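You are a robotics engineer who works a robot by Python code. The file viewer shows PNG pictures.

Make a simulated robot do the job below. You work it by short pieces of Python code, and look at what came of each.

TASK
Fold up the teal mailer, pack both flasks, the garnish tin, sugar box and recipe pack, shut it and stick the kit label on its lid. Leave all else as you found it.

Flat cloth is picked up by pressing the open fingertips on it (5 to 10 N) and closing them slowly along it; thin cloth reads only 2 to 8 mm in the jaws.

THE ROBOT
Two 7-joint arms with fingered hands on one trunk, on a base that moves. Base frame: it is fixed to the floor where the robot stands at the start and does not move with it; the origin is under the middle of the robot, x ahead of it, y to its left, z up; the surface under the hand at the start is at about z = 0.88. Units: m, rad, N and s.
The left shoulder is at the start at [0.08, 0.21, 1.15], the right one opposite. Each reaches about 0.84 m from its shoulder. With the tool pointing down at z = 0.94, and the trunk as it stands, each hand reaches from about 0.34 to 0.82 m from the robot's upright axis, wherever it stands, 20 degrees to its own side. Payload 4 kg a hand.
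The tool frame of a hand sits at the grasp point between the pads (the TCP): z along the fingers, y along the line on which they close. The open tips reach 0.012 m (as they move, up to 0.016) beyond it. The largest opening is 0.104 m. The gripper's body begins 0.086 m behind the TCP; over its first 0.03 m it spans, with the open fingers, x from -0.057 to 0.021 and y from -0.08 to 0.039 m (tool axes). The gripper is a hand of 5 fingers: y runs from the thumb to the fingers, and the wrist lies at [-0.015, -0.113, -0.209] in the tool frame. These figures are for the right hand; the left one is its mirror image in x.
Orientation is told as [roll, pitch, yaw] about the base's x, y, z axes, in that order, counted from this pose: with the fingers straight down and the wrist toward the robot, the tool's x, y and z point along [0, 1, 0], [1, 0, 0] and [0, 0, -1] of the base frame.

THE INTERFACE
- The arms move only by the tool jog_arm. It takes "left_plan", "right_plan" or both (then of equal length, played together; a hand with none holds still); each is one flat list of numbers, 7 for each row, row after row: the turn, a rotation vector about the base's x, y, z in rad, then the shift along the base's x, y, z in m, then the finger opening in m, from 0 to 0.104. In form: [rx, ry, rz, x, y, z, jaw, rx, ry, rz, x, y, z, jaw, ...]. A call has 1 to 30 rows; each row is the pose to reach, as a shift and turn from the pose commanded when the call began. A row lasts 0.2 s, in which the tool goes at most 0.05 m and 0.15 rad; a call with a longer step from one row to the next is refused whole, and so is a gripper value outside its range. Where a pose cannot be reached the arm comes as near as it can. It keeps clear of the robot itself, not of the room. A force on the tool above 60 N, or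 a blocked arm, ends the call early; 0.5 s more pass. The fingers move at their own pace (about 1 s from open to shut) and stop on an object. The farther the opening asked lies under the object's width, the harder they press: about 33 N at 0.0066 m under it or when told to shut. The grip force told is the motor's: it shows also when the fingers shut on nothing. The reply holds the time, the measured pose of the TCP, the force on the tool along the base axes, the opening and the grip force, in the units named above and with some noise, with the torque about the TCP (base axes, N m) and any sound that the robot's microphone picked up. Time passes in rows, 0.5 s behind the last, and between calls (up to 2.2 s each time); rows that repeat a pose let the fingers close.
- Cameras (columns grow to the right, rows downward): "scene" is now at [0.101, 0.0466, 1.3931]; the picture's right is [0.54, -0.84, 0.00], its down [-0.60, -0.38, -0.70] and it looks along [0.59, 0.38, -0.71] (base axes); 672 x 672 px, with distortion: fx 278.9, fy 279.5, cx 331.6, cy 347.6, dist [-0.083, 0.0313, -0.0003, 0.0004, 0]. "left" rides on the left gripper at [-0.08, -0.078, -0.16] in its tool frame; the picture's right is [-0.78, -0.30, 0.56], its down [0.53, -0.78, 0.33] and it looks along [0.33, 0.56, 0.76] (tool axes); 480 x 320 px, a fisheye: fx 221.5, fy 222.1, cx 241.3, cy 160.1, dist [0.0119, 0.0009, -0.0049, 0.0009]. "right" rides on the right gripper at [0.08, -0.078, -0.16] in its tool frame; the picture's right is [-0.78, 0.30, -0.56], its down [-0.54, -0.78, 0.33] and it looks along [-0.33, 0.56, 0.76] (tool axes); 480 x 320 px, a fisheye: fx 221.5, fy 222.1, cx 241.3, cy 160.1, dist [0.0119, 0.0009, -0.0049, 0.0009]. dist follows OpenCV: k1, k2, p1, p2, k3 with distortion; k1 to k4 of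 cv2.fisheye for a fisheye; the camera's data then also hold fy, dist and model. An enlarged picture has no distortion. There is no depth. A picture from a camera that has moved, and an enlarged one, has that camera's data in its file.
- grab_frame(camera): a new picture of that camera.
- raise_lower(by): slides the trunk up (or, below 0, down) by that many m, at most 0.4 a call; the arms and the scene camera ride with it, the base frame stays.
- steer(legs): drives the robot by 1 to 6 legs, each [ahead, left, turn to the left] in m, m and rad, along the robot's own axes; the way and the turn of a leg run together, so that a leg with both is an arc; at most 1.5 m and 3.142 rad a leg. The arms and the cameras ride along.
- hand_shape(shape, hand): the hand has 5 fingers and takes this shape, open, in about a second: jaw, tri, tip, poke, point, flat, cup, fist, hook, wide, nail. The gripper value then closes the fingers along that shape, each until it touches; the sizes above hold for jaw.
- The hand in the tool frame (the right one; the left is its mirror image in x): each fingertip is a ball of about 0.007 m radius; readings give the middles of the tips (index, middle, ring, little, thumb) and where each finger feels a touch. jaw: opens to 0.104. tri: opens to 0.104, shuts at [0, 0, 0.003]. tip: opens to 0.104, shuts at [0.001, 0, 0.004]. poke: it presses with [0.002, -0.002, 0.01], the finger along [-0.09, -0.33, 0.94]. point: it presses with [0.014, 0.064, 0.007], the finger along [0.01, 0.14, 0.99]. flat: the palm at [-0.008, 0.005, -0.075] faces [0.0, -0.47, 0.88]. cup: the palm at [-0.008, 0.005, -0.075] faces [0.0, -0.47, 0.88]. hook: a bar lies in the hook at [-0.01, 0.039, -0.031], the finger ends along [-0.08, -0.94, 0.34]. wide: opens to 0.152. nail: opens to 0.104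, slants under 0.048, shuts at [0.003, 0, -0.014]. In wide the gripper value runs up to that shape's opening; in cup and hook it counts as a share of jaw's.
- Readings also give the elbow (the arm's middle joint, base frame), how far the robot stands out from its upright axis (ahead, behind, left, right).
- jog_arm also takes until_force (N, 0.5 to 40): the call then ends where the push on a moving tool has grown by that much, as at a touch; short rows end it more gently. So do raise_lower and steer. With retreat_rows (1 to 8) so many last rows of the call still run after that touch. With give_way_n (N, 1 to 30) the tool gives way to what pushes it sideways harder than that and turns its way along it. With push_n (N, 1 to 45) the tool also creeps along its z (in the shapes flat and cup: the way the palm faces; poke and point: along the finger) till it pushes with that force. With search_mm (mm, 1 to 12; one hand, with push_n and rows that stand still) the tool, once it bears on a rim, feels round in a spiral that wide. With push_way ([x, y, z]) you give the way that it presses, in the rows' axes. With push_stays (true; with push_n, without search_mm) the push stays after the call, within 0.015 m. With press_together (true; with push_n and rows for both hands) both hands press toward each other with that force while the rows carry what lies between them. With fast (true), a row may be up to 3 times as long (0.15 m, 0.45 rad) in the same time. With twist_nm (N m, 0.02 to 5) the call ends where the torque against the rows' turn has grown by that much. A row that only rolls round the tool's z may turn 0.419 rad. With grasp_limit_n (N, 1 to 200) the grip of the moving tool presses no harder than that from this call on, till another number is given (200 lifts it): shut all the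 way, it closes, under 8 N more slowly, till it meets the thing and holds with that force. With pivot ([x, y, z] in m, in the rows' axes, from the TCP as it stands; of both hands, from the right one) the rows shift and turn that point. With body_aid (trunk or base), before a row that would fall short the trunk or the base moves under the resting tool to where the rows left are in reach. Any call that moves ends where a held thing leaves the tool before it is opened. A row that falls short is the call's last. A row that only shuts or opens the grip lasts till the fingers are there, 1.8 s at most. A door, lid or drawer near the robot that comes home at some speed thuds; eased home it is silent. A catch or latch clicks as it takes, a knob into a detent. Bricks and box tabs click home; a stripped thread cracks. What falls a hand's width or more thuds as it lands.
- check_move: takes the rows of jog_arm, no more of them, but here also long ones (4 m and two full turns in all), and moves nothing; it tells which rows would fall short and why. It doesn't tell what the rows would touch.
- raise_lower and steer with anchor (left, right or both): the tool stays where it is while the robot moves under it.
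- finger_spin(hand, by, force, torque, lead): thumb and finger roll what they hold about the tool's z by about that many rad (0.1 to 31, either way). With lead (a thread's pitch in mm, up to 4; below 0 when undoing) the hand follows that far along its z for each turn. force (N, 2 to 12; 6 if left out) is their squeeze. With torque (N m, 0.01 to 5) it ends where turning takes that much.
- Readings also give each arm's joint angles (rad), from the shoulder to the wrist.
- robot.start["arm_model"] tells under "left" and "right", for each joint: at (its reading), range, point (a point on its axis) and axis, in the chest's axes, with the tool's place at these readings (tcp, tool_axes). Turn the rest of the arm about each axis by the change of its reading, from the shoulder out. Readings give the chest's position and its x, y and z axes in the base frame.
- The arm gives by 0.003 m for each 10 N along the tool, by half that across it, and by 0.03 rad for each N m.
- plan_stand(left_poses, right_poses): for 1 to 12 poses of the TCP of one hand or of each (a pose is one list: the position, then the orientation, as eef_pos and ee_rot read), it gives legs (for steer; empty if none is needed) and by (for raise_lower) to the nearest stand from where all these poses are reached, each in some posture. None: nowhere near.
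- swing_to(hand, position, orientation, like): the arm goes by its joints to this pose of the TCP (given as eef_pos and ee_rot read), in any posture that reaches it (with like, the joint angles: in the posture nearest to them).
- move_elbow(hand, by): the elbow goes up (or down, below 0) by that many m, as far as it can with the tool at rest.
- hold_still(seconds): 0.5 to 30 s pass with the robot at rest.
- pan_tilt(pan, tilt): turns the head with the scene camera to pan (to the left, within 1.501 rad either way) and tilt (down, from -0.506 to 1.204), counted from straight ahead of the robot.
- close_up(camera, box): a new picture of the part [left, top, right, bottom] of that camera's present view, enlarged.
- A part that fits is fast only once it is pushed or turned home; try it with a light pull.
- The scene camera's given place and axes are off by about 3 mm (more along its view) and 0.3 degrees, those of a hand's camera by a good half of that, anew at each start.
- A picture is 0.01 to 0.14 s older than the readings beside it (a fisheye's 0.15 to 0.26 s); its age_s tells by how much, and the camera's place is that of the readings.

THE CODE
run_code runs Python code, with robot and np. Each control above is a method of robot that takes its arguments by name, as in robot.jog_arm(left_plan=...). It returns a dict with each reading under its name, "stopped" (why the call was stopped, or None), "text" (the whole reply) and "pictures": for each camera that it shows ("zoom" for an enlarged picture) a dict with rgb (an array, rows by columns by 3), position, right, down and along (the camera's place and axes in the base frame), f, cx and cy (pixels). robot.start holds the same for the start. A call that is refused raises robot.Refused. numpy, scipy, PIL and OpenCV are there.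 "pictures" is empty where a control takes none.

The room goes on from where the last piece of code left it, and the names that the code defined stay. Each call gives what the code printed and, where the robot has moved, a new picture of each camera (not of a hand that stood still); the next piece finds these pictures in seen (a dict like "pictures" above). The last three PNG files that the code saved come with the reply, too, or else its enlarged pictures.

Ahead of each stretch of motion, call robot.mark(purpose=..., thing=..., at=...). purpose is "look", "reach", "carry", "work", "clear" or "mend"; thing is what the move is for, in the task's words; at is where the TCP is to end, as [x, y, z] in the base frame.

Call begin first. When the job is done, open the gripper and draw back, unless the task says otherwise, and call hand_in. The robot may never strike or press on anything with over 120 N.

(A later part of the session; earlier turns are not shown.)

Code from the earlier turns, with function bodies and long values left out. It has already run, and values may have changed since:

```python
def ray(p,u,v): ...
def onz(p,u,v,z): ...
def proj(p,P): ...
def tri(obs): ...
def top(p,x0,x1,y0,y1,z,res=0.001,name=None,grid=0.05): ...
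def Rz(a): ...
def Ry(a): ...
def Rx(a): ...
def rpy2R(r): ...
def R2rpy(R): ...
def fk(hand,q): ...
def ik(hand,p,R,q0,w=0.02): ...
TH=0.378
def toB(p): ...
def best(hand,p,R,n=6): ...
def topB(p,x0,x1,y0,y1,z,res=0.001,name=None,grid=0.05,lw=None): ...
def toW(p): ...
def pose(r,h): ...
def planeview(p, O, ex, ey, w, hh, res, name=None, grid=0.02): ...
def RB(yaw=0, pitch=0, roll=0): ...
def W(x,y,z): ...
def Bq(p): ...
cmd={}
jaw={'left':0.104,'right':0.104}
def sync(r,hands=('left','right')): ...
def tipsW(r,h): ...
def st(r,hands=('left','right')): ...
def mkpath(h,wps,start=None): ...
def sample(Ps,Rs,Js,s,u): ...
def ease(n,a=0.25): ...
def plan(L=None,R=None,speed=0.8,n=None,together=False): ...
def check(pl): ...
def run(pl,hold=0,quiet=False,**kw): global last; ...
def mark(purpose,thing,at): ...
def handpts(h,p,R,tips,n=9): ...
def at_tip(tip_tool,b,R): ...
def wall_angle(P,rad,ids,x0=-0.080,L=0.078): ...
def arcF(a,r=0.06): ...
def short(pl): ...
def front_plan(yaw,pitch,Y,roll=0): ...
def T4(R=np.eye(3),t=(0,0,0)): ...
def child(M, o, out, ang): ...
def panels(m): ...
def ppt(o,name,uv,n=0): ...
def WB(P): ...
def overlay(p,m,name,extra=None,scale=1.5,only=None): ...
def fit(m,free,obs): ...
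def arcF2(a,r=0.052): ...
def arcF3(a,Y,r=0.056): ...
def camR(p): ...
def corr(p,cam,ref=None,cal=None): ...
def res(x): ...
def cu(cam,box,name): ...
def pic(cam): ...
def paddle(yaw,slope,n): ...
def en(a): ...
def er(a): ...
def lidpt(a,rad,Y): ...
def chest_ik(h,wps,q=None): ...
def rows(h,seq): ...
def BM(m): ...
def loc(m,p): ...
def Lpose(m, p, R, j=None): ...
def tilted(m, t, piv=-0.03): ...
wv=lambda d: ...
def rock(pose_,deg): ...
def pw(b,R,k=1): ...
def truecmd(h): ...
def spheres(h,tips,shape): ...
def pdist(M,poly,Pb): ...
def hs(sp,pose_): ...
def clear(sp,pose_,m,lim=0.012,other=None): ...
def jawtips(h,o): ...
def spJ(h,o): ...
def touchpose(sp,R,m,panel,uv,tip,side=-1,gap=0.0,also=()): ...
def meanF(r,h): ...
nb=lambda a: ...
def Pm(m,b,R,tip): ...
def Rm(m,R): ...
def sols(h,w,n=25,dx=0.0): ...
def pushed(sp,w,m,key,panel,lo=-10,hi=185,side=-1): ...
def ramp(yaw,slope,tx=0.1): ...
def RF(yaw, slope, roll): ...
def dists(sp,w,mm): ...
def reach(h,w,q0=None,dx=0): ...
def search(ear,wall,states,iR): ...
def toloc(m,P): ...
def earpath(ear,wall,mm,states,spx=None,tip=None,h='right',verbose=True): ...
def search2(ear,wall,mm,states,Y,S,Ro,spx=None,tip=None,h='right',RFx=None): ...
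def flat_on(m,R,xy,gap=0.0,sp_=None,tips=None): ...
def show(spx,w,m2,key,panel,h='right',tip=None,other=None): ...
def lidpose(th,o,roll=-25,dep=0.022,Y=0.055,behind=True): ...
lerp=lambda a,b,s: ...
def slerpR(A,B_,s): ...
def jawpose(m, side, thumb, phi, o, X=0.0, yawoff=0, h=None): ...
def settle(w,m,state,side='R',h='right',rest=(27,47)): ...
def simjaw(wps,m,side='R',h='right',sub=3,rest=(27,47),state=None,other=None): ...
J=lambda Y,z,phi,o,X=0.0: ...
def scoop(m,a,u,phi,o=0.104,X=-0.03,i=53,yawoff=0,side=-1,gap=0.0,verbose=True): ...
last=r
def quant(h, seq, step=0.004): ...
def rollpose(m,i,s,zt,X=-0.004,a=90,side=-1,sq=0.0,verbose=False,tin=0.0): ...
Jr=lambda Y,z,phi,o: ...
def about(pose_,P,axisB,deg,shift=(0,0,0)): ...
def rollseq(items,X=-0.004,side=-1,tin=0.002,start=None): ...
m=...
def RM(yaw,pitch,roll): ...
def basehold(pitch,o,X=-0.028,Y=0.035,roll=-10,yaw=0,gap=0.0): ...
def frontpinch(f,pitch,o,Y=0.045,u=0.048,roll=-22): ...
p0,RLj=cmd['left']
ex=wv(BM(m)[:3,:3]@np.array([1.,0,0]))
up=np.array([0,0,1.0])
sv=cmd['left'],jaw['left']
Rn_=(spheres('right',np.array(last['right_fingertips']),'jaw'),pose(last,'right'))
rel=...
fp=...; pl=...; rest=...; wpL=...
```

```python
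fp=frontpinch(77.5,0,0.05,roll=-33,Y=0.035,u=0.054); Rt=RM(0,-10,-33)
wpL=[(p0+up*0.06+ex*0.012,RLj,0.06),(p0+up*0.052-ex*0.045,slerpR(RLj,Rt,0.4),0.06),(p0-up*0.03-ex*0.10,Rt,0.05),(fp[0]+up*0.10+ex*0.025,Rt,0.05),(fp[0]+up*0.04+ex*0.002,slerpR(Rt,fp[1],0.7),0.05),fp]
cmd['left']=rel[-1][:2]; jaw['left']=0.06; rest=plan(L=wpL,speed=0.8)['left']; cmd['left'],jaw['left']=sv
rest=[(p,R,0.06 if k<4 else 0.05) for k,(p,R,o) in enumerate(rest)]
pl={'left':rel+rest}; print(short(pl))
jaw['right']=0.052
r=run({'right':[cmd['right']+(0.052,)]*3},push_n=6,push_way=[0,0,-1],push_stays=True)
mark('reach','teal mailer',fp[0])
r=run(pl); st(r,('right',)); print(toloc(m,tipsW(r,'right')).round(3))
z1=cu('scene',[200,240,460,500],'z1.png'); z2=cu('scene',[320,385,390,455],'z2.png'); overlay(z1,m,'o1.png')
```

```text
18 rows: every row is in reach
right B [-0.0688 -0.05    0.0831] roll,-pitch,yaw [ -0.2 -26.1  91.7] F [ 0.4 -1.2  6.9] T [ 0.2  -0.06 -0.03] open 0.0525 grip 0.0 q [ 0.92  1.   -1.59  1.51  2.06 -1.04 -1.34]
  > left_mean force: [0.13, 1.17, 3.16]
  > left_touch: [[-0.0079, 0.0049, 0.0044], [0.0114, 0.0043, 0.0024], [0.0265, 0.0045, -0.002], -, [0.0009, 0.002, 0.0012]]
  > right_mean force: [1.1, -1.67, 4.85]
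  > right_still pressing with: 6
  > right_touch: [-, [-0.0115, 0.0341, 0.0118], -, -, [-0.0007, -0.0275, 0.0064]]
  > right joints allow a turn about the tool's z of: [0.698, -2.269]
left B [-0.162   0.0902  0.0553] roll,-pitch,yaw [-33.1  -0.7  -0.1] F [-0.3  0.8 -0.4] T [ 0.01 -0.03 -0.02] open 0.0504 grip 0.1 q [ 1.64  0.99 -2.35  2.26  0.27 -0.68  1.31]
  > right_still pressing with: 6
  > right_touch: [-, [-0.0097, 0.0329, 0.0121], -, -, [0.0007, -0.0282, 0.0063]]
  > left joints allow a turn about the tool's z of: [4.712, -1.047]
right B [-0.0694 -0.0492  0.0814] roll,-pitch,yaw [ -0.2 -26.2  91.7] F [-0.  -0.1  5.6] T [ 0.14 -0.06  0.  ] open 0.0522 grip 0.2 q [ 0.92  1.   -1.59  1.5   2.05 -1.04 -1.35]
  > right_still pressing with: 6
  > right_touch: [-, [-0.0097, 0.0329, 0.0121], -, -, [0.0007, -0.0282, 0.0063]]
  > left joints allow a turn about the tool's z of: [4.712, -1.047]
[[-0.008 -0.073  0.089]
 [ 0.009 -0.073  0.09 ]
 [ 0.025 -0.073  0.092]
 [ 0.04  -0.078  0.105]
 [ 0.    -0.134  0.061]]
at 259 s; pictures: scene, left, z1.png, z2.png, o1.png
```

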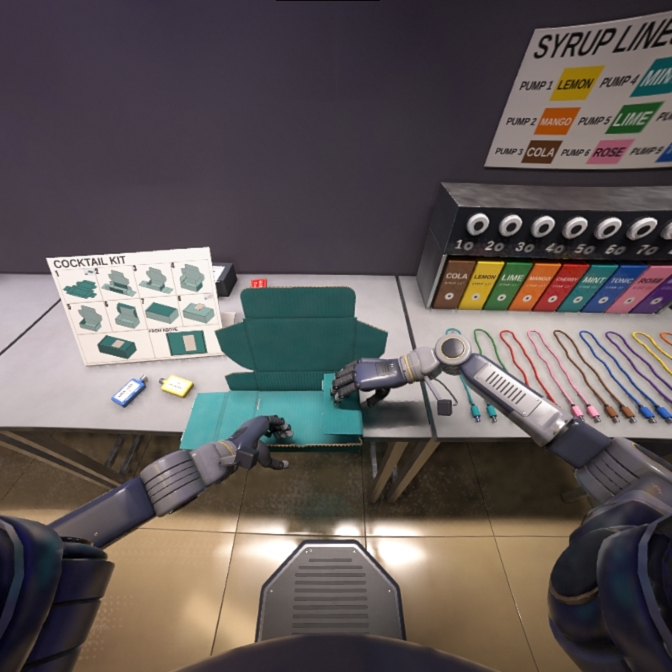

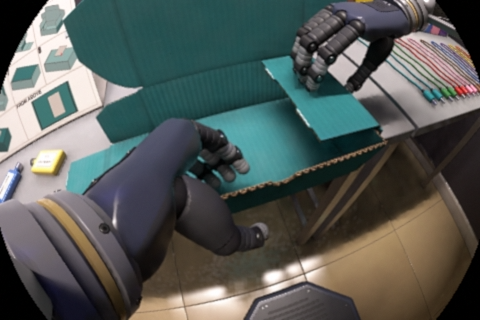

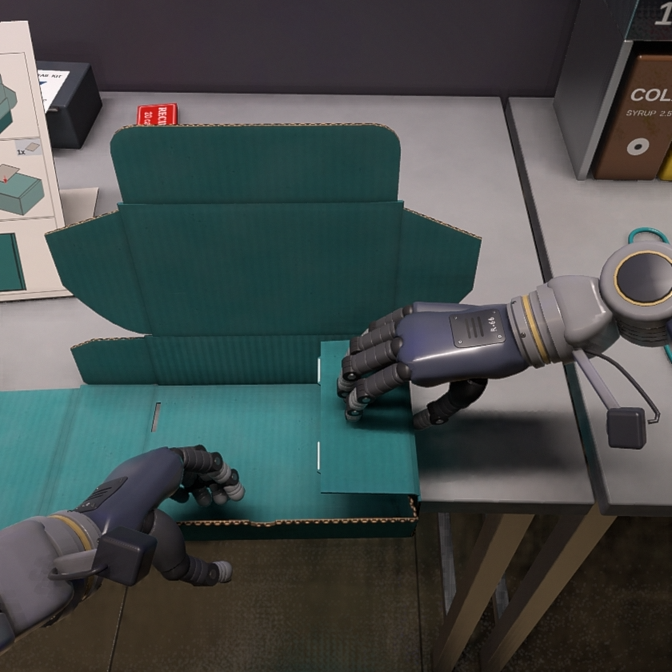

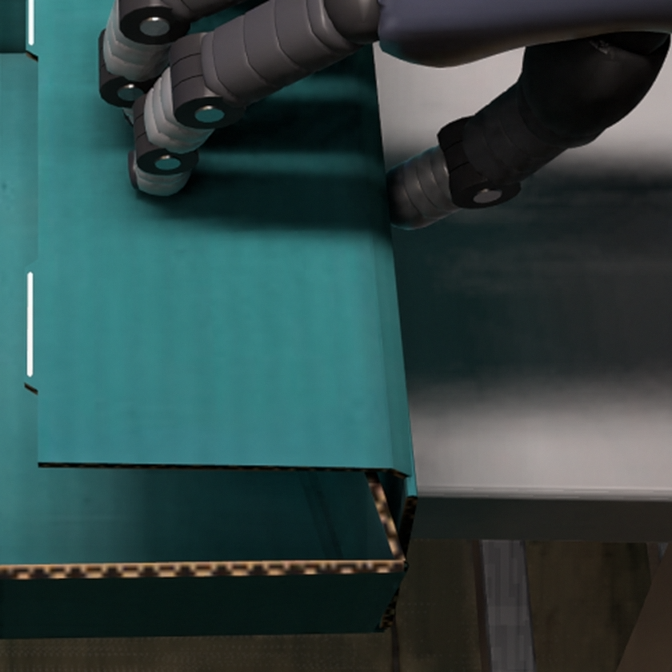

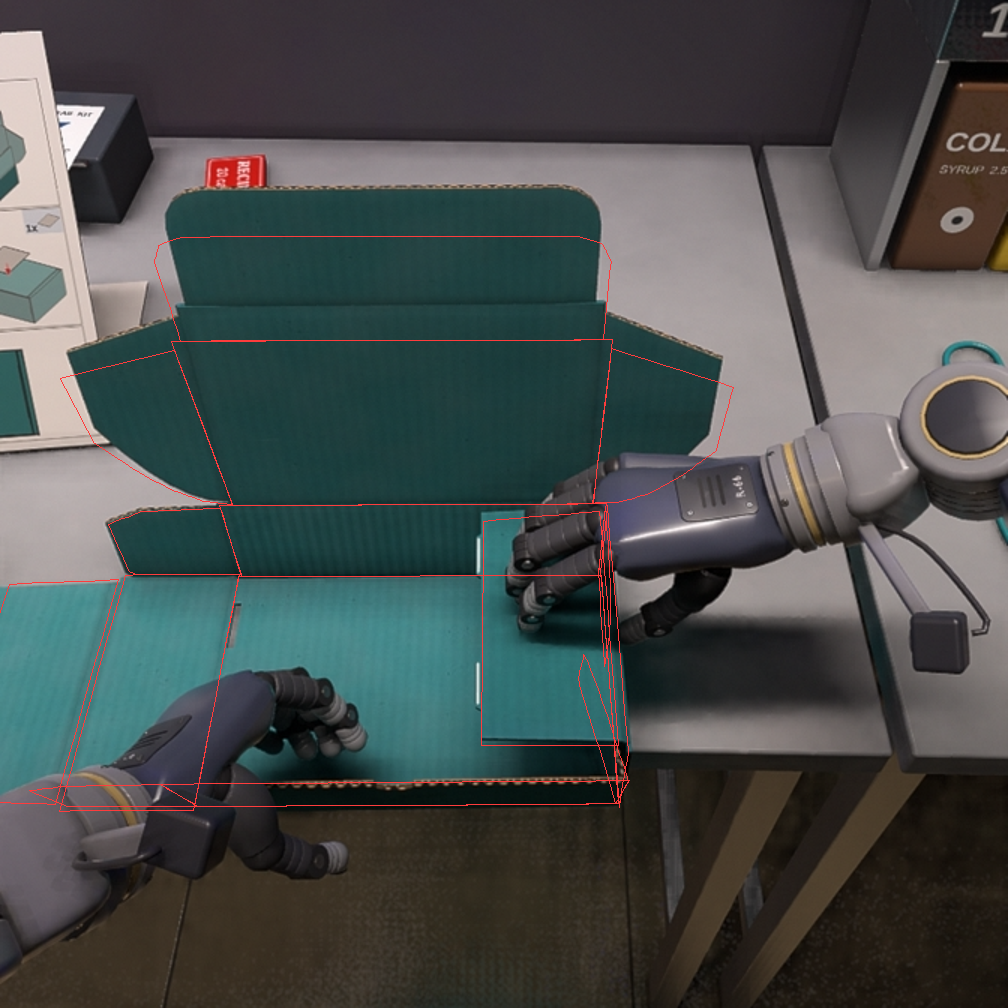

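```python
m=fit(dict(m,lid=0,tuck=0),['x','y','yaw','b','f','lid'],[(z1,'eBL',3,(71,348)),(z1,'lid',1,(117,203)),(z1,'lid',2,(403,201)),(z1,'wL',5,(45,235)),(z2,'f',1,(397,569)),(z2,'f',0,(385,630)),(z1,'eBL',1,(85,383)),(z1,'wR',5,(481,238))])
pin0=frontpinch(m['f']+1,0,0.0,roll=-33,Y=0.035,u=0.054); pin1=frontpinch(90,-3,0.0,roll=-33,Y=0.035,u=0.054)
mark('work','teal mailer',pin1[0])
r=run({'left':[(pin0[0],pin0[1],0.028),(pin0[0],pin0[1],0.008),pin0]})
truecmd('right'); c0=cmd['right']; T=tipsW(last,'right')[4]
seqR=[about(c0,T,(1,0,0),a,(0,0,dz))+(0.052,) for a,dz in ((2,0.001),(5,0.0015),(8,0.002),(9,0.002),(9,0.002))]
seqL=[(pin0[0]+(pin1[0]-pin0[0])*s,slerpR(pin0[1],pin1[1],s),0.0) for s in (0,0.25,0.6,0.9,1)]
r=run({'right':seqR,'left':seqL}); print(toloc(m,tipsW(r,'right')).round(3))
z1=cu('scene',[200,240,460,500],'z1.png'); z2=cu('scene',[320,385,390,455],'z2.png'); zl=cu('left',[270,30,410,170],'zl.png')
```

```text
{'x': -0.0698, 'y': 0.0569, 'yaw': 0.3358, 'b': 83.0618, 'f': 78.208, 'lid': 1.3325} res [ -0.3   0.5   1.8   1.6  -0.    1.5   0.6  -1.1   9.6  -0.6 -12.4   0.4   3.5   2.3   0.9  -1.7]
left B [-0.1667  0.09    0.0561] roll,-pitch,yaw [-33.2  -1.1   0.1] F [ 2.2 -2.3  0.3] T [-0.03 -0.2  -0.12] open 0.0066 grip 33.3 q [ 1.67  0.99 -2.38  2.28  0.24 -0.67  1.32]
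  > left_mean force: [1.87, -0.82, 0.01]
  > left_touch: [[-0.004, 0.0043, 0.0044], [0.0103, 0.0052, 0.0046], [0.028, 0.007, 0.0004], [0.0434, 0.0051, -0.0116], [-0.0009, 0.0001, -0.0006]]
  > right_mean force: [-0.82, -0.32, 5.14]
  > right_still pressing with: 6
  > right_touch: [-, [-0.0113, 0.031, 0.0112], -, -, [0.0001, -0.0273, 0.0056]]
  > left joints allow a turn about the tool's z of: [4.712, -1.222]
right commanded [-0.0688 -0.0499  0.0784] was [-0.0688 -0.05    0.0831]
right B [-0.0672 -0.0546  0.0836] roll,-pitch,yaw [ -0.7 -34.7  91.8] F [ 0.7 -1.9  0.3] T [-0.07 -0.01  0.03] open 0.0511 grip 0.2 q [ 0.97  0.89 -1.54  1.44  2.13 -1.12 -1.5 ]
left B [-0.1575  0.091   0.0559] roll,-pitch,yaw [-32.8   1.9  -0.1] F [-0.6  1.8  1.3] T [ 0.   -0.08  0.07] open 0.0054 grip 33.3 q [ 1.56  1.01 -2.27  2.26  0.37 -0.73  1.32]
  > left_touch: [[-0.0071, 0.0049, 0.0035], [0.0096, 0.0034, 0.003], [0.0277, 0.0029, 0.0006], [0.0434, 0.0021, -0.0121], [-0.0017, 0.0012, -0.0003]]
  > right_touch: [-, -, -, -, [0.0, -0.028, 0.0072]]
  > left joints allow a turn about the tool's z of: [4.538, -1.92]
  > right joints allow a turn about the tool's z of: [0.873, -2.094]
[[-0.004 -0.082  0.096]
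 [ 0.012 -0.083  0.095]
 [ 0.029 -0.082  0.099]
 [ 0.043 -0.089  0.111]
 [ 0.002 -0.137  0.059]]
at 262 s; pictures: scene, right, left, z1.png, z2.png, zl.png
```

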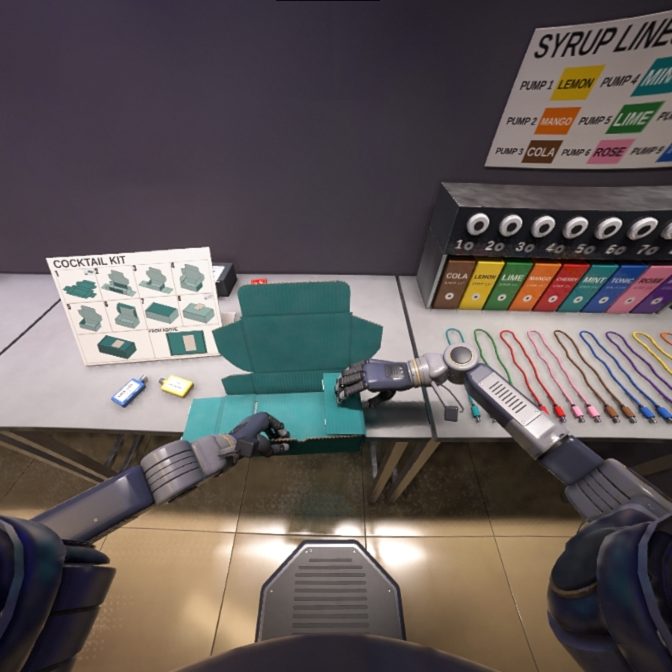

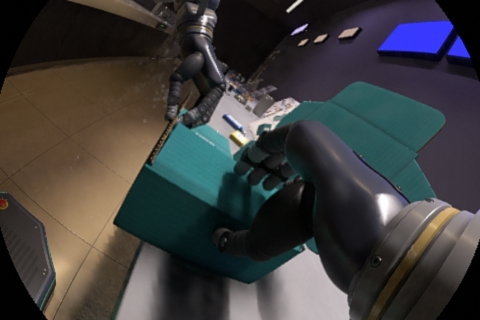

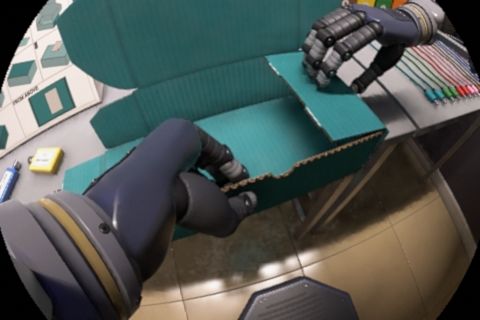

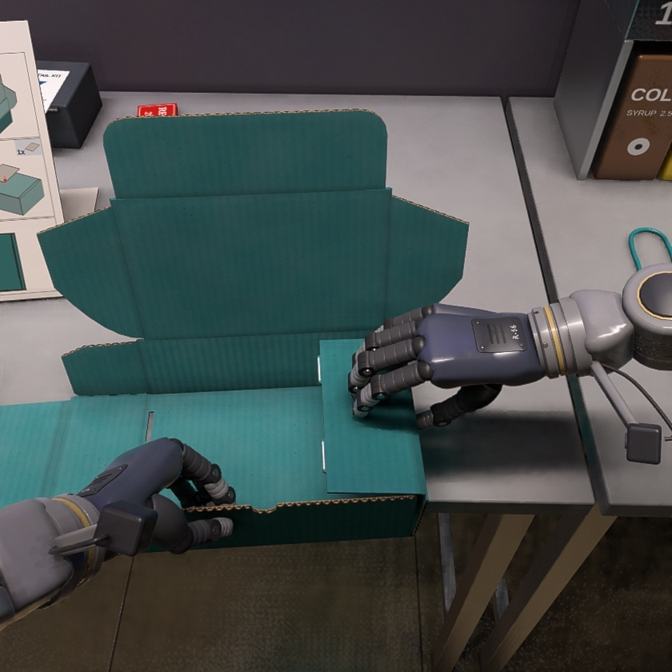

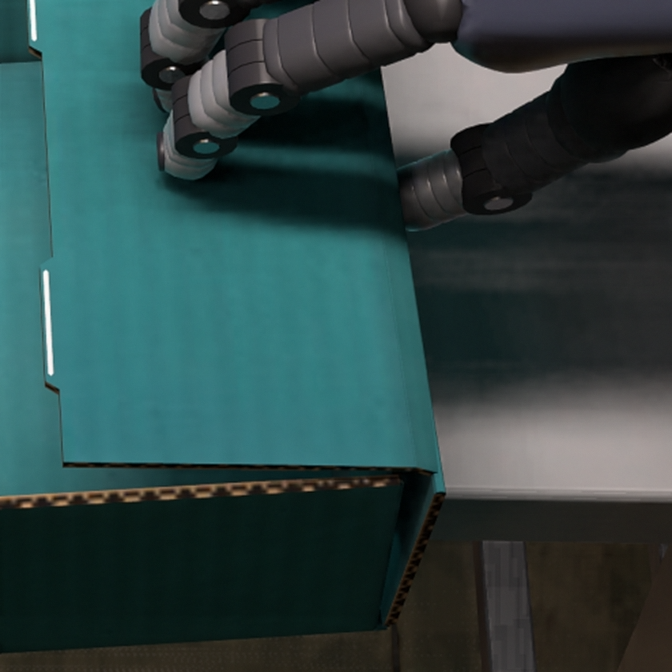

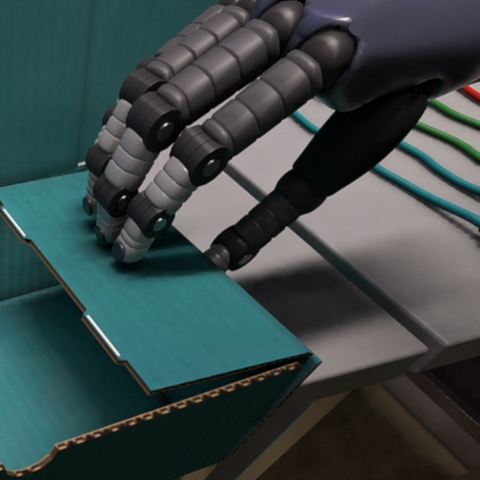

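```python
m=fit(dict(m,b=77,f=90,sR=85,iR=98),['x','y','yaw','b','f','sR','iR'],[(z1,'eBL',3,(63,357)),(z1,'lid',1,(109,199)),(z1,'lid',2,(391,188)),(z1,'wL',5,(38,233)),(z2,'f',1,(404,481)),(z2,'f',0,(385,622)),(z1,'eBL',1,(73,395)),(z1,'wR',5,(469,224)),(z2,'sR',2,(437,494)),(z2,'iR',2,(63,468)),(z1,'iR',1,(320,341))])
overlay(z1,m,'o1.png'); zl=cu('left',[300,30,380,110],'zl.png'); z3=cu('scene',[330,350,380,400],'z3.png')
```

```text
{'x': -0.0746, 'y': 0.0592, 'yaw': 3.1851, 'b': 78.3523, 'f': 91.2013, 'sR': 87.4104, 'iR': 86.3513} res [-1.3  0.6  2.6  1.4  0.1  1.1 -0.2  1.1  3.3 -0.5 -5.4  3.2  6.4  2.6  0.  -3.1 -0.8 -2.7  0.8 -0.  -0.8  0.5]
at 262 s; pictures: o1.png, zl.png, z3.png
```

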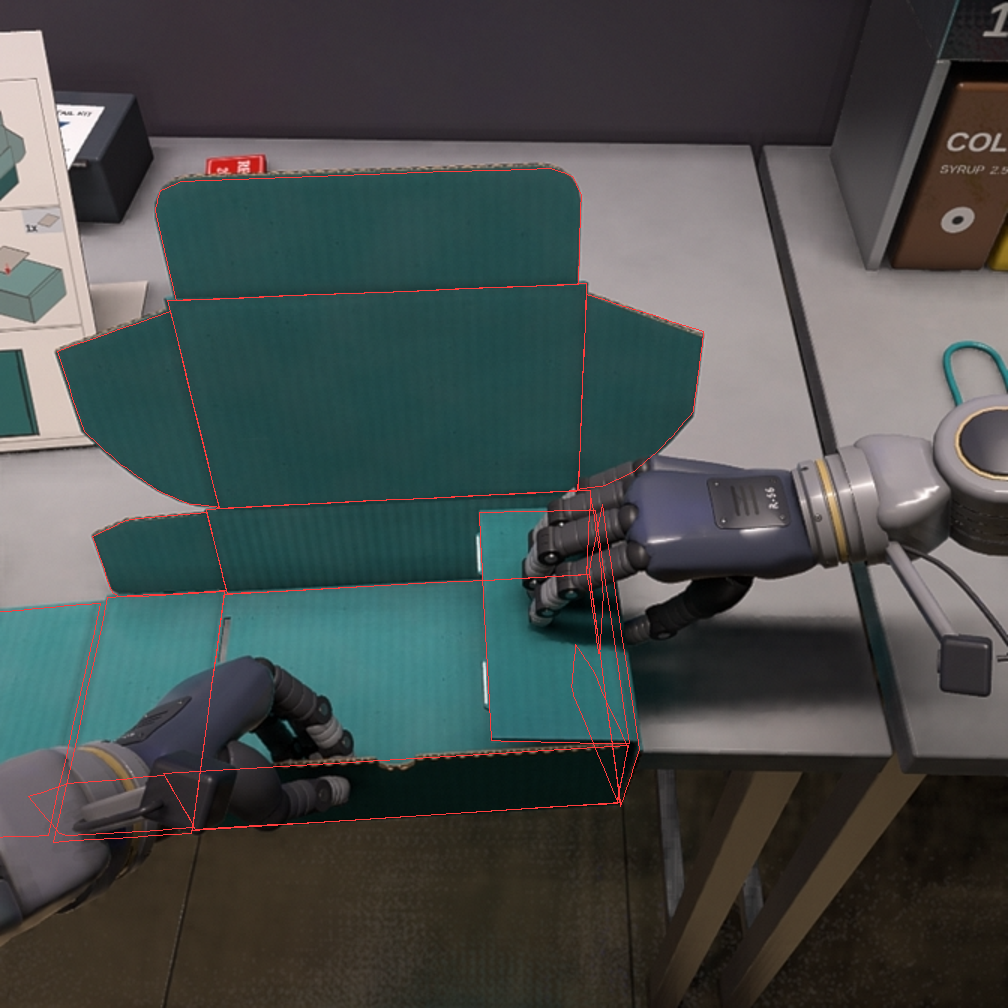

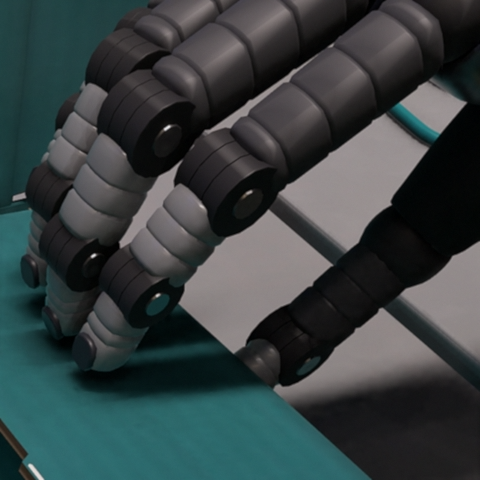

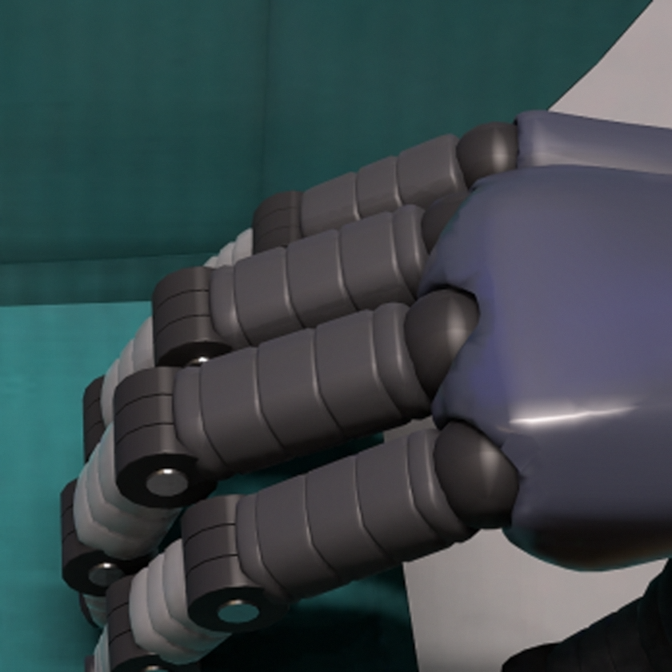

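```python
seq=rollseq([(96,0.052,0.057,0.052),(110,0.05,0.057,0.052),(124,0.048,0.057,0.045)],tin=0.003)
pL,RLp=cmd['left']; ex=wv(BM(m)[:3,:3]@np.array([1.,0,0]))
seqL=[(pL-ex*0.002*min(1,(k+1)/2),slerpR(RLp,pin0[1],min(1,(k+1)/2)),0.0) for k in range(len(seq))]
r=run({'right':seq,'left':seqL},until_force=8); print(toloc(m,tipsW(r,'right')).round(3))
z1=cu('scene',[200,240,460,500],'z1.png'); z2=cu('scene',[320,385,390,455],'z2.png'); zl=cu('left',[270,30,410,170],'zl.png')
```

```text
right B [-0.0726 -0.0433  0.0647] roll,-pitch,yaw [ 0.2 -3.4 93.2] F [-0.5 -0.9  3.8] T [ 0.09 -0.01  0.01] open 0.0469 grip 5.1 q [ 0.71  1.26 -1.71  1.59  1.81 -0.96 -0.93]
left B [-0.1593  0.0923  0.057 ] roll,-pitch,yaw [-33.   -0.9   0. ] F [-0.3  0.6 -1.3] T [-0.07 -0.09 -0.03] open 0.005 grip 33.5 q [ 1.63  0.99 -2.33  2.26  0.28 -0.69  1.31]
  > left_touch: [[-0.0065, 0.0053, 0.0042], [0.0087, 0.0036, 0.003], [0.026, 0.0027, -0.0007], [0.0417, 0.0005, -0.0132], [-0.0008, 0.0014, 0.0]]
  > right_touch: [[0.0059, 0.0259, 0.0075], [-0.0135, 0.0298, 0.011], -, -, [-0.0006, -0.0243, 0.0036]]
  > left joints allow a turn about the tool's z of: [4.538, -1.047]
  > right joints allow a turn about the tool's z of: [3.316, -2.443]
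[[-0.01  -0.073  0.06 ]
 [ 0.008 -0.071  0.06 ]
 [ 0.024 -0.076  0.063]
 [ 0.038 -0.075  0.075]
 [-0.004 -0.132  0.058]]
at 264 s; pictures: scene, right, z1.png, z2.png, zl.png
```

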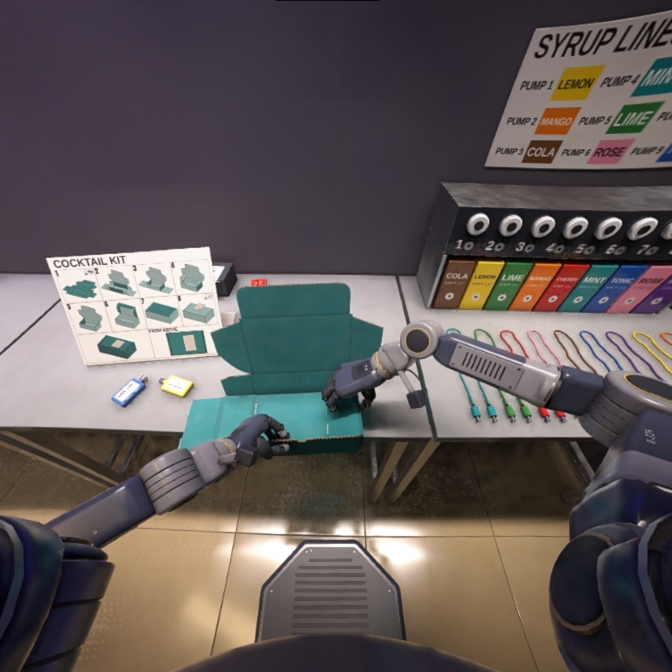

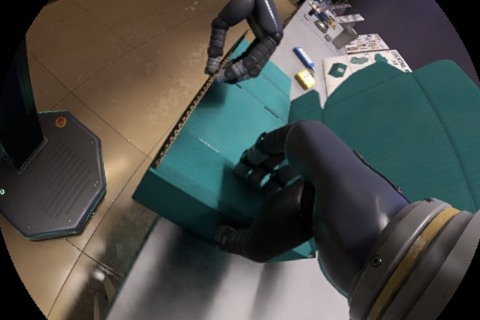

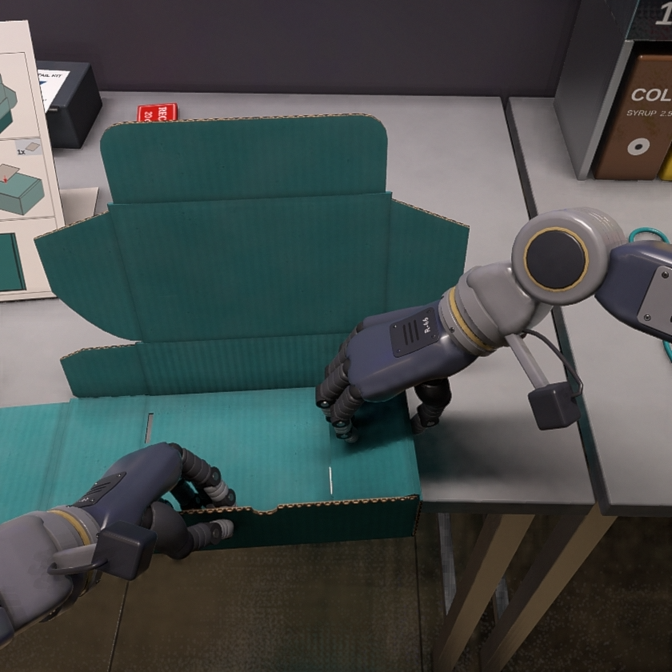

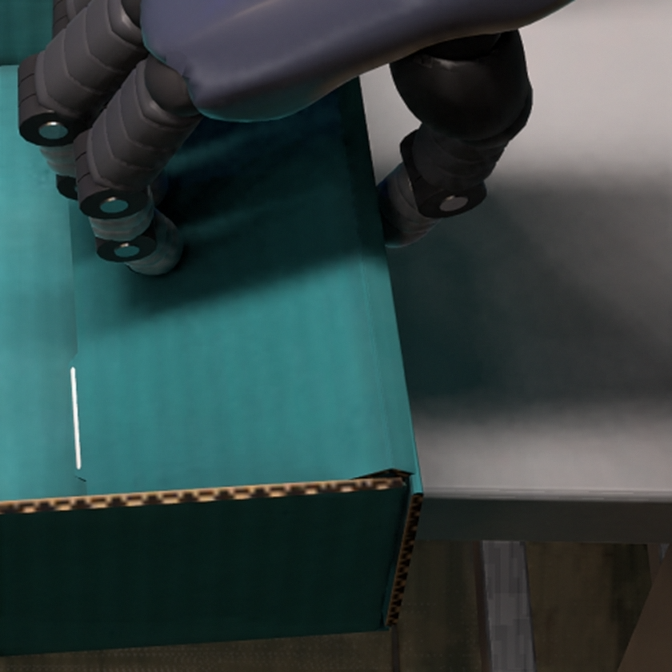

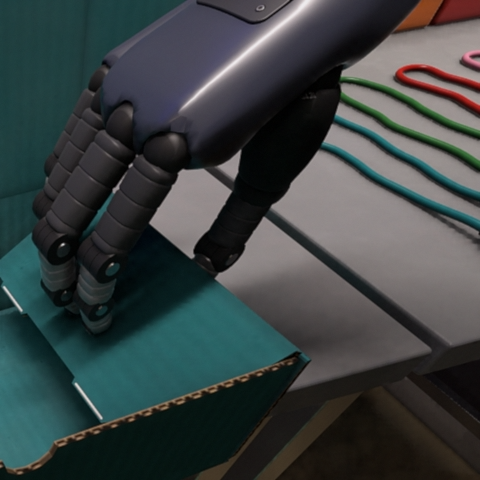

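```python
seq=rollseq([(135,0.048,0.053,0.039),(146,0.047,0.048,0.032),(156,0.046,0.044,0.025),(165,0.046,0.040,0.018)],tin=0.001)
seq=[w for x in seq for w in (x,)]
print([(toloc(m,w[0]).round(3).tolist(),w[2]) for w in seq])
r=run({'right':seq},hold=2,until_force=10,grasp_limit_n=15); st(r,('left',)); print(toloc(m,tipsW(r,'right')).round(3))
z1=cu('scene',[200,240,460,500],'z1.png'); z2=cu('scene',[320,385,390,455],'z2.png'); zl=cu('left',[270,30,410,170],'zl.png')
```

```text
[([[-0.004, -0.109, 0.055]], 0.039), ([[-0.004, -0.112, 0.05]], 0.032), ([[-0.004, -0.116, 0.045]], 0.025), ([[-0.004, -0.119, 0.041]], 0.018)]
right B [-0.0726 -0.0506  0.0565] roll,-pitch,yaw [-0.3  3.3 93.3] F [-0.6 -0.3  2. ] T [ 0.07  0.05 -0.01] open 0.0413 grip 5.5 q [ 0.65  1.31 -1.75  1.59  1.73 -0.96 -0.83]
  > left_touch: [[-0.0071, 0.0053, 0.0035], [0.0111, 0.0036, 0.0031], [0.0271, 0.0018, -0.0016], [0.0422, 0.0009, -0.0122], [-0.0013, 0.0002, -0.0001]]
  > right_touch: [[0.0066, 0.0225, 0.007], [-0.0124, 0.0267, 0.0111], -, -, [0.0015, -0.0202, 0.0021]]
  > right joints allow a turn about the tool's z of: [3.316, -2.443]
  > stopped in row 4 (right hand): the force on the tool changed by as much as was asked; the commanded pose now lies on the row's line, as far along as the tool got
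STOPPED stopped in row 4 (right hand): the force on the tool changed by as much as was asked; the commanded pose now lies on the row's line, as far along as the tool got
left B [-0.1593  0.0917  0.0565] roll,-pitch,yaw [-32.8  -0.8  -0.1] F [0.6 0.6 1. ] T [ 0.03 -0.09  0.01] open 0.0045 grip 33.2 q [ 1.63  0.98 -2.34  2.26  0.26 -0.69  1.31]
  > left_touch: [[-0.0071, 0.0053, 0.0035], [0.0111, 0.0036, 0.0031], [0.0271, 0.0018, -0.0016], [0.0422, 0.0009, -0.0122], [-0.0013, 0.0002, -0.0001]]
  > right_touch: [[0.0066, 0.0225, 0.007], [-0.0124, 0.0267, 0.0111], -, -, [0.0015, -0.0202, 0.0021]]
  > right joints allow a turn about the tool's z of: [3.316, -2.443]
  > stopped in row 4 (right hand): the force on the tool changed by as much as was asked; the commanded pose now lies on the row's line, as far along as the tool got
STOPPED stopped in row 4 (right hand): the force on the tool changed by as much as was asked; the commanded pose now lies on the row's line, as far along as the tool got
[[-0.011 -0.084  0.049]
 [ 0.006 -0.081  0.049]
 [ 0.022 -0.085  0.051]
 [ 0.038 -0.083  0.064]
 [-0.004 -0.136  0.051]]
at 266 s; pictures: scene, right, z1.png, z2.png, zl.png
```

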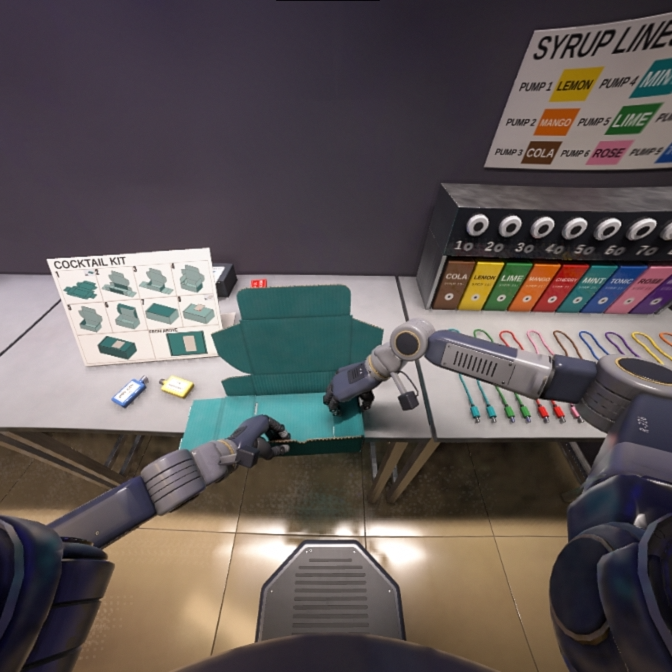

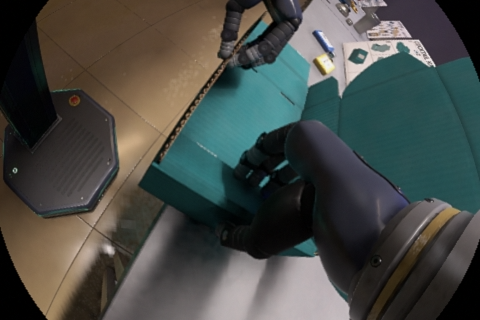

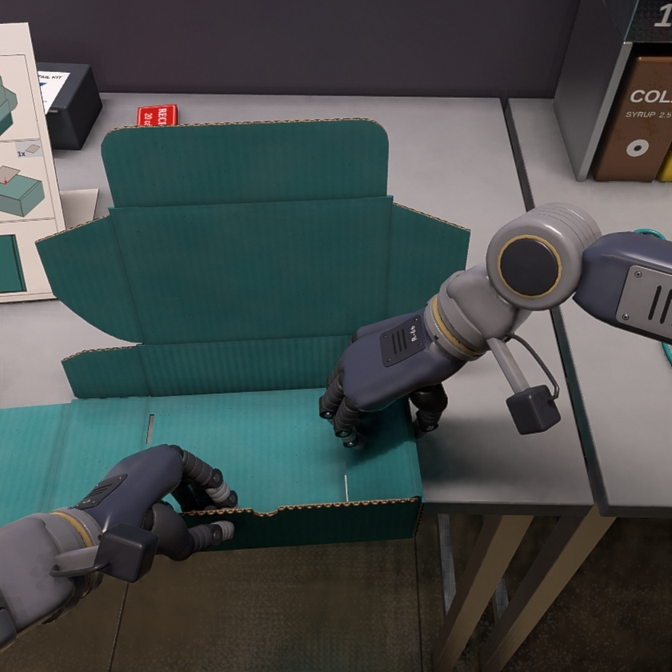

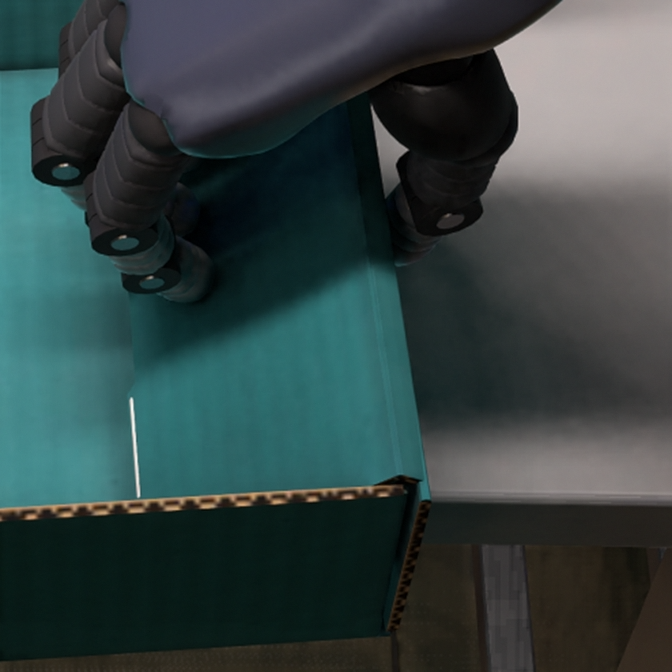

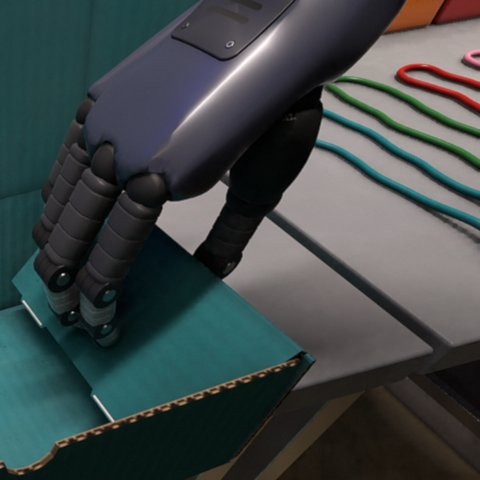

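```python
c=cmd['right']
r=run({'right':[(c[0],c[1],0.0)]*6},give_way_n=4,grasp_limit_n=18); st(r,('left',)); print(toloc(m,tipsW(r,'right')).round(3))
z1=cu('scene',[200,240,460,500],'z1.png'); z2=cu('scene',[320,385,390,455],'z2.png'); zl=cu('left',[270,30,410,170],'zl.png')
```

```text
right B [-0.0716 -0.0517  0.0558] roll,-pitch,yaw [-0.1  4.  93.1] F [-0.8 -3.9  2.2] T [ 0.11 -0.01  0.06] open 0.0307 grip 18.1 q [ 0.65  1.32 -1.75  1.58  1.73 -0.96 -0.82]
  > left_mean force: [-0.39, 1.22, 0.52]
  > left_touch: [[-0.0065, 0.0049, 0.0043], [0.0108, 0.0026, 0.0028], [0.0273, 0.002, -0.0009], [0.0418, 0.0013, -0.0122], [-0.0013, 0.0016, 0.0003]]
  > right_mean force: [0.77, -2.31, 1.79]
  > right_touch: [[0.0054, 0.0157, 0.006], [-0.0156, 0.0215, 0.0107], [-0.03, 0.0147, 0.0042], -, [0.0004, -0.0179, 0.0016]]
  > right joints allow a turn about the tool's z of: [3.316, -2.443]
left B [-0.1596  0.0921  0.0567] roll,-pitch,yaw [-32.8  -0.9   0.1] F [-0.4  3.   1.1] T [ 0.02 -0.08  0.01] open 0.0045 grip 32.4 q [ 1.64  0.98 -2.34  2.26  0.26 -0.69  1.31]
  > left_mean force: [-0.39, 1.22, 0.52]
  > left_touch: [[-0.0065, 0.0049, 0.0043], [0.0108, 0.0026, 0.0028], [0.0273, 0.002, -0.0009], [0.0418, 0.0013, -0.0122], [-0.0013, 0.0016, 0.0003]]
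  > right_mean force: [0.77, -2.31, 1.79]
  > right_touch: [[0.0054, 0.0157, 0.006], [-0.0156, 0.0215, 0.0107], [-0.03, 0.0147, 0.0042], -, [0.0004, -0.0179, 0.0016]]
  > right joints allow a turn about the tool's z of: [3.316, -2.443]
[[-0.009 -0.09   0.048]
 [ 0.008 -0.089  0.047]
 [ 0.024 -0.092  0.053]
 [ 0.039 -0.09   0.064]
 [-0.004 -0.132  0.052]]
at 267 s; pictures: scene, right, z1.png, z2.png, zl.png
```

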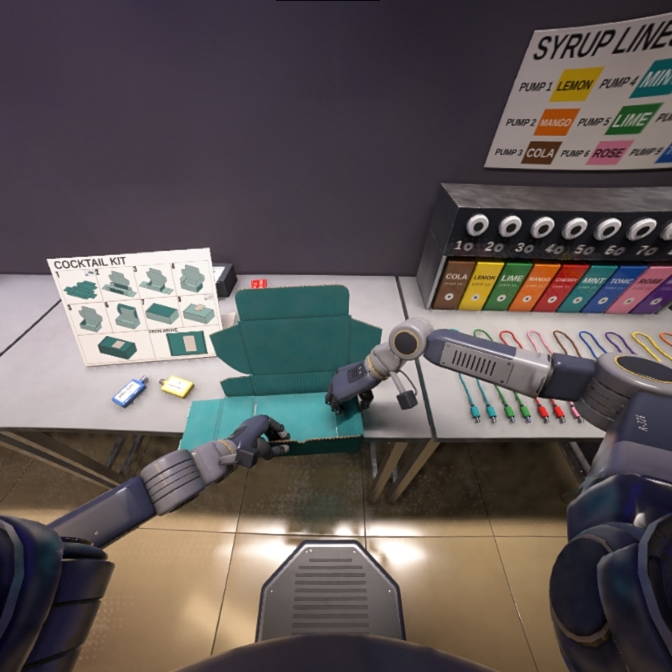

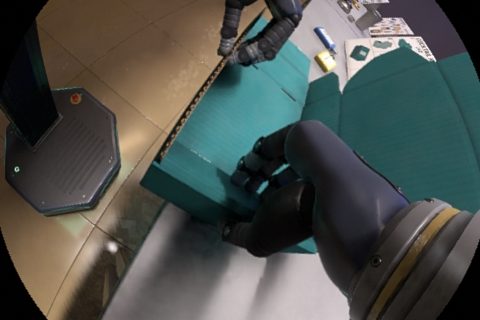

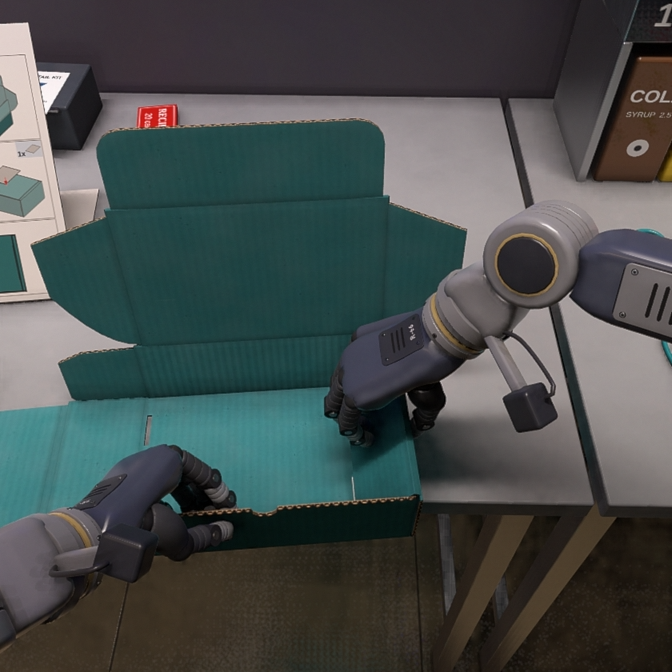

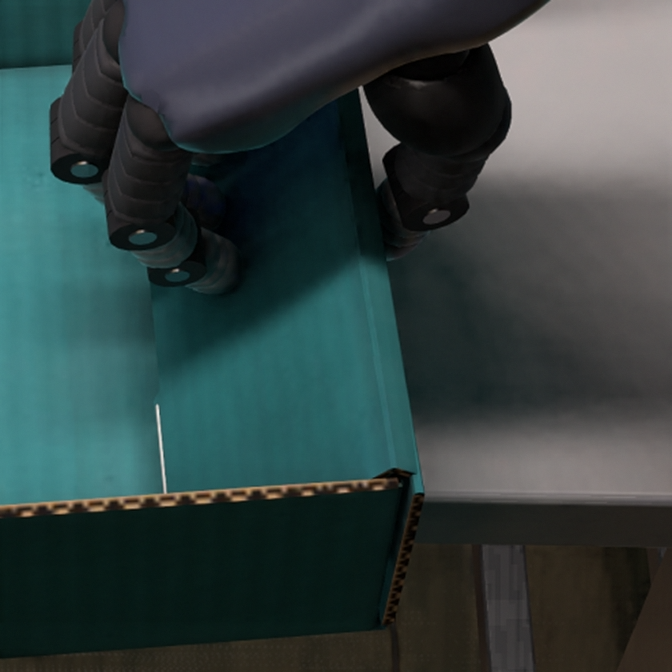

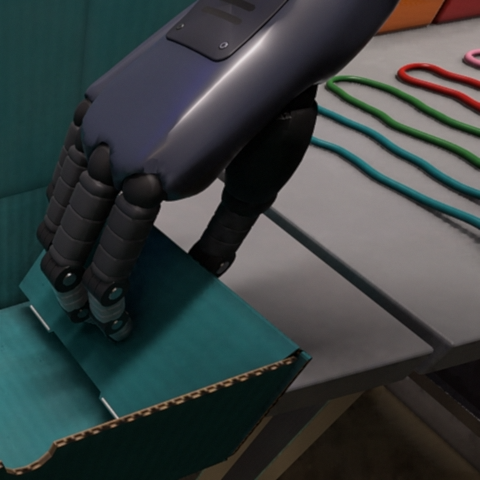

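```python
m=fit(dict(m,b=81,f=89,sR=91,iR=145),['x','y','yaw','b','f','sR','iR'],[(z1,'eBL',3,(59,363)),(z1,'lid',1,(105,210)),(z1,'lid',2,(390,196)),(z1,'wL',5,(32,244)),(z2,'f',1,(402,482)),(z2,'f',0,(381,622)),(z1,'eBL',1,(70,399)),(z1,'wR',5,(467,230)),(z2,'sR',2,(418,495)),(zl,'iR',1,(20,285))])
z3=cu('scene',[352,424,372,444],'z3.png'); zl2=cu('left',[362,118,398,154],'zl2.png'); zr=cu('right',[130,150,190,210],'zr.png')
```

```text
{'x': -0.0751, 'y': 0.0602, 'yaw': 3.8219, 'b': 80.8292, 'f': 91.0368, 'sR': 89.6039, 'iR': 143.9302} res [-0.1  0.3  1.5  1.  -0.8  1.2  0.3  0.5  2.  -0.3 -4.3  2.8  7.5  2.2  0.5 -2.2  0.9 -3.  -2.   5. ]
at 267 s; pictures: z3.png, zl2.png, zr.png
```

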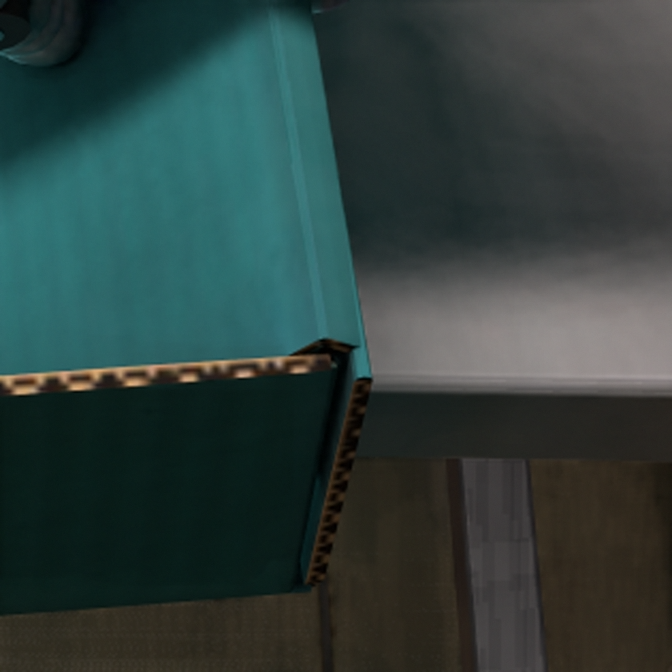

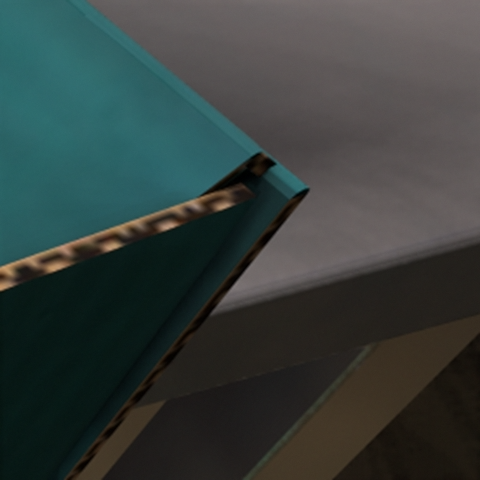

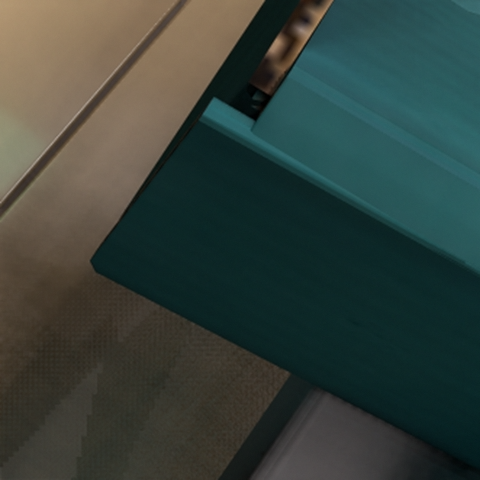

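```python
c=cmd['right']
r=run({'right':[(c[0],c[1],0.0)]*12},give_way_n=4,grasp_limit_n=28); print(toloc(m,tipsW(r,'right')).round(3))
z1=cu('scene',[200,240,460,500],'z1.png'); overlay(z1,m,'o1.png')
```

```text
right B [-0.0712 -0.0522  0.0563] roll,-pitch,yaw [-0.1  4.  93.2] F [ 1.  -4.8  2.1] T [0.17 0.01 0.1 ] open 0.026 grip 27.7 q [ 0.65  1.32 -1.75  1.58  1.73 -0.96 -0.82]
  > left_mean force: [-1.48, 2.48, 1.49]
  > left_touch: [[-0.0063, 0.0061, 0.0043], [0.0109, 0.0033, 0.0036], [0.0271, 0.0018, -0.0009], [0.0418, 0.0004, -0.0117], [0.0001, 0.0009, 0.0001]]
  > right_mean force: [1.9, -4.06, 2.04]
  > right_touch: [[0.0064, 0.0166, 0.007], [-0.0148, 0.0191, 0.0113], [-0.0298, 0.0149, 0.0045], -, [-0.0005, -0.0157, 0.0022]]
  > right joints allow a turn about the tool's z of: [3.316, -2.443]
[[-0.009 -0.093  0.049]
 [ 0.007 -0.092  0.049]
 [ 0.025 -0.095  0.053]
 [ 0.039 -0.092  0.065]
 [-0.003 -0.133  0.052]]
at 270 s; pictures: scene, right, z1.png, o1.png
```

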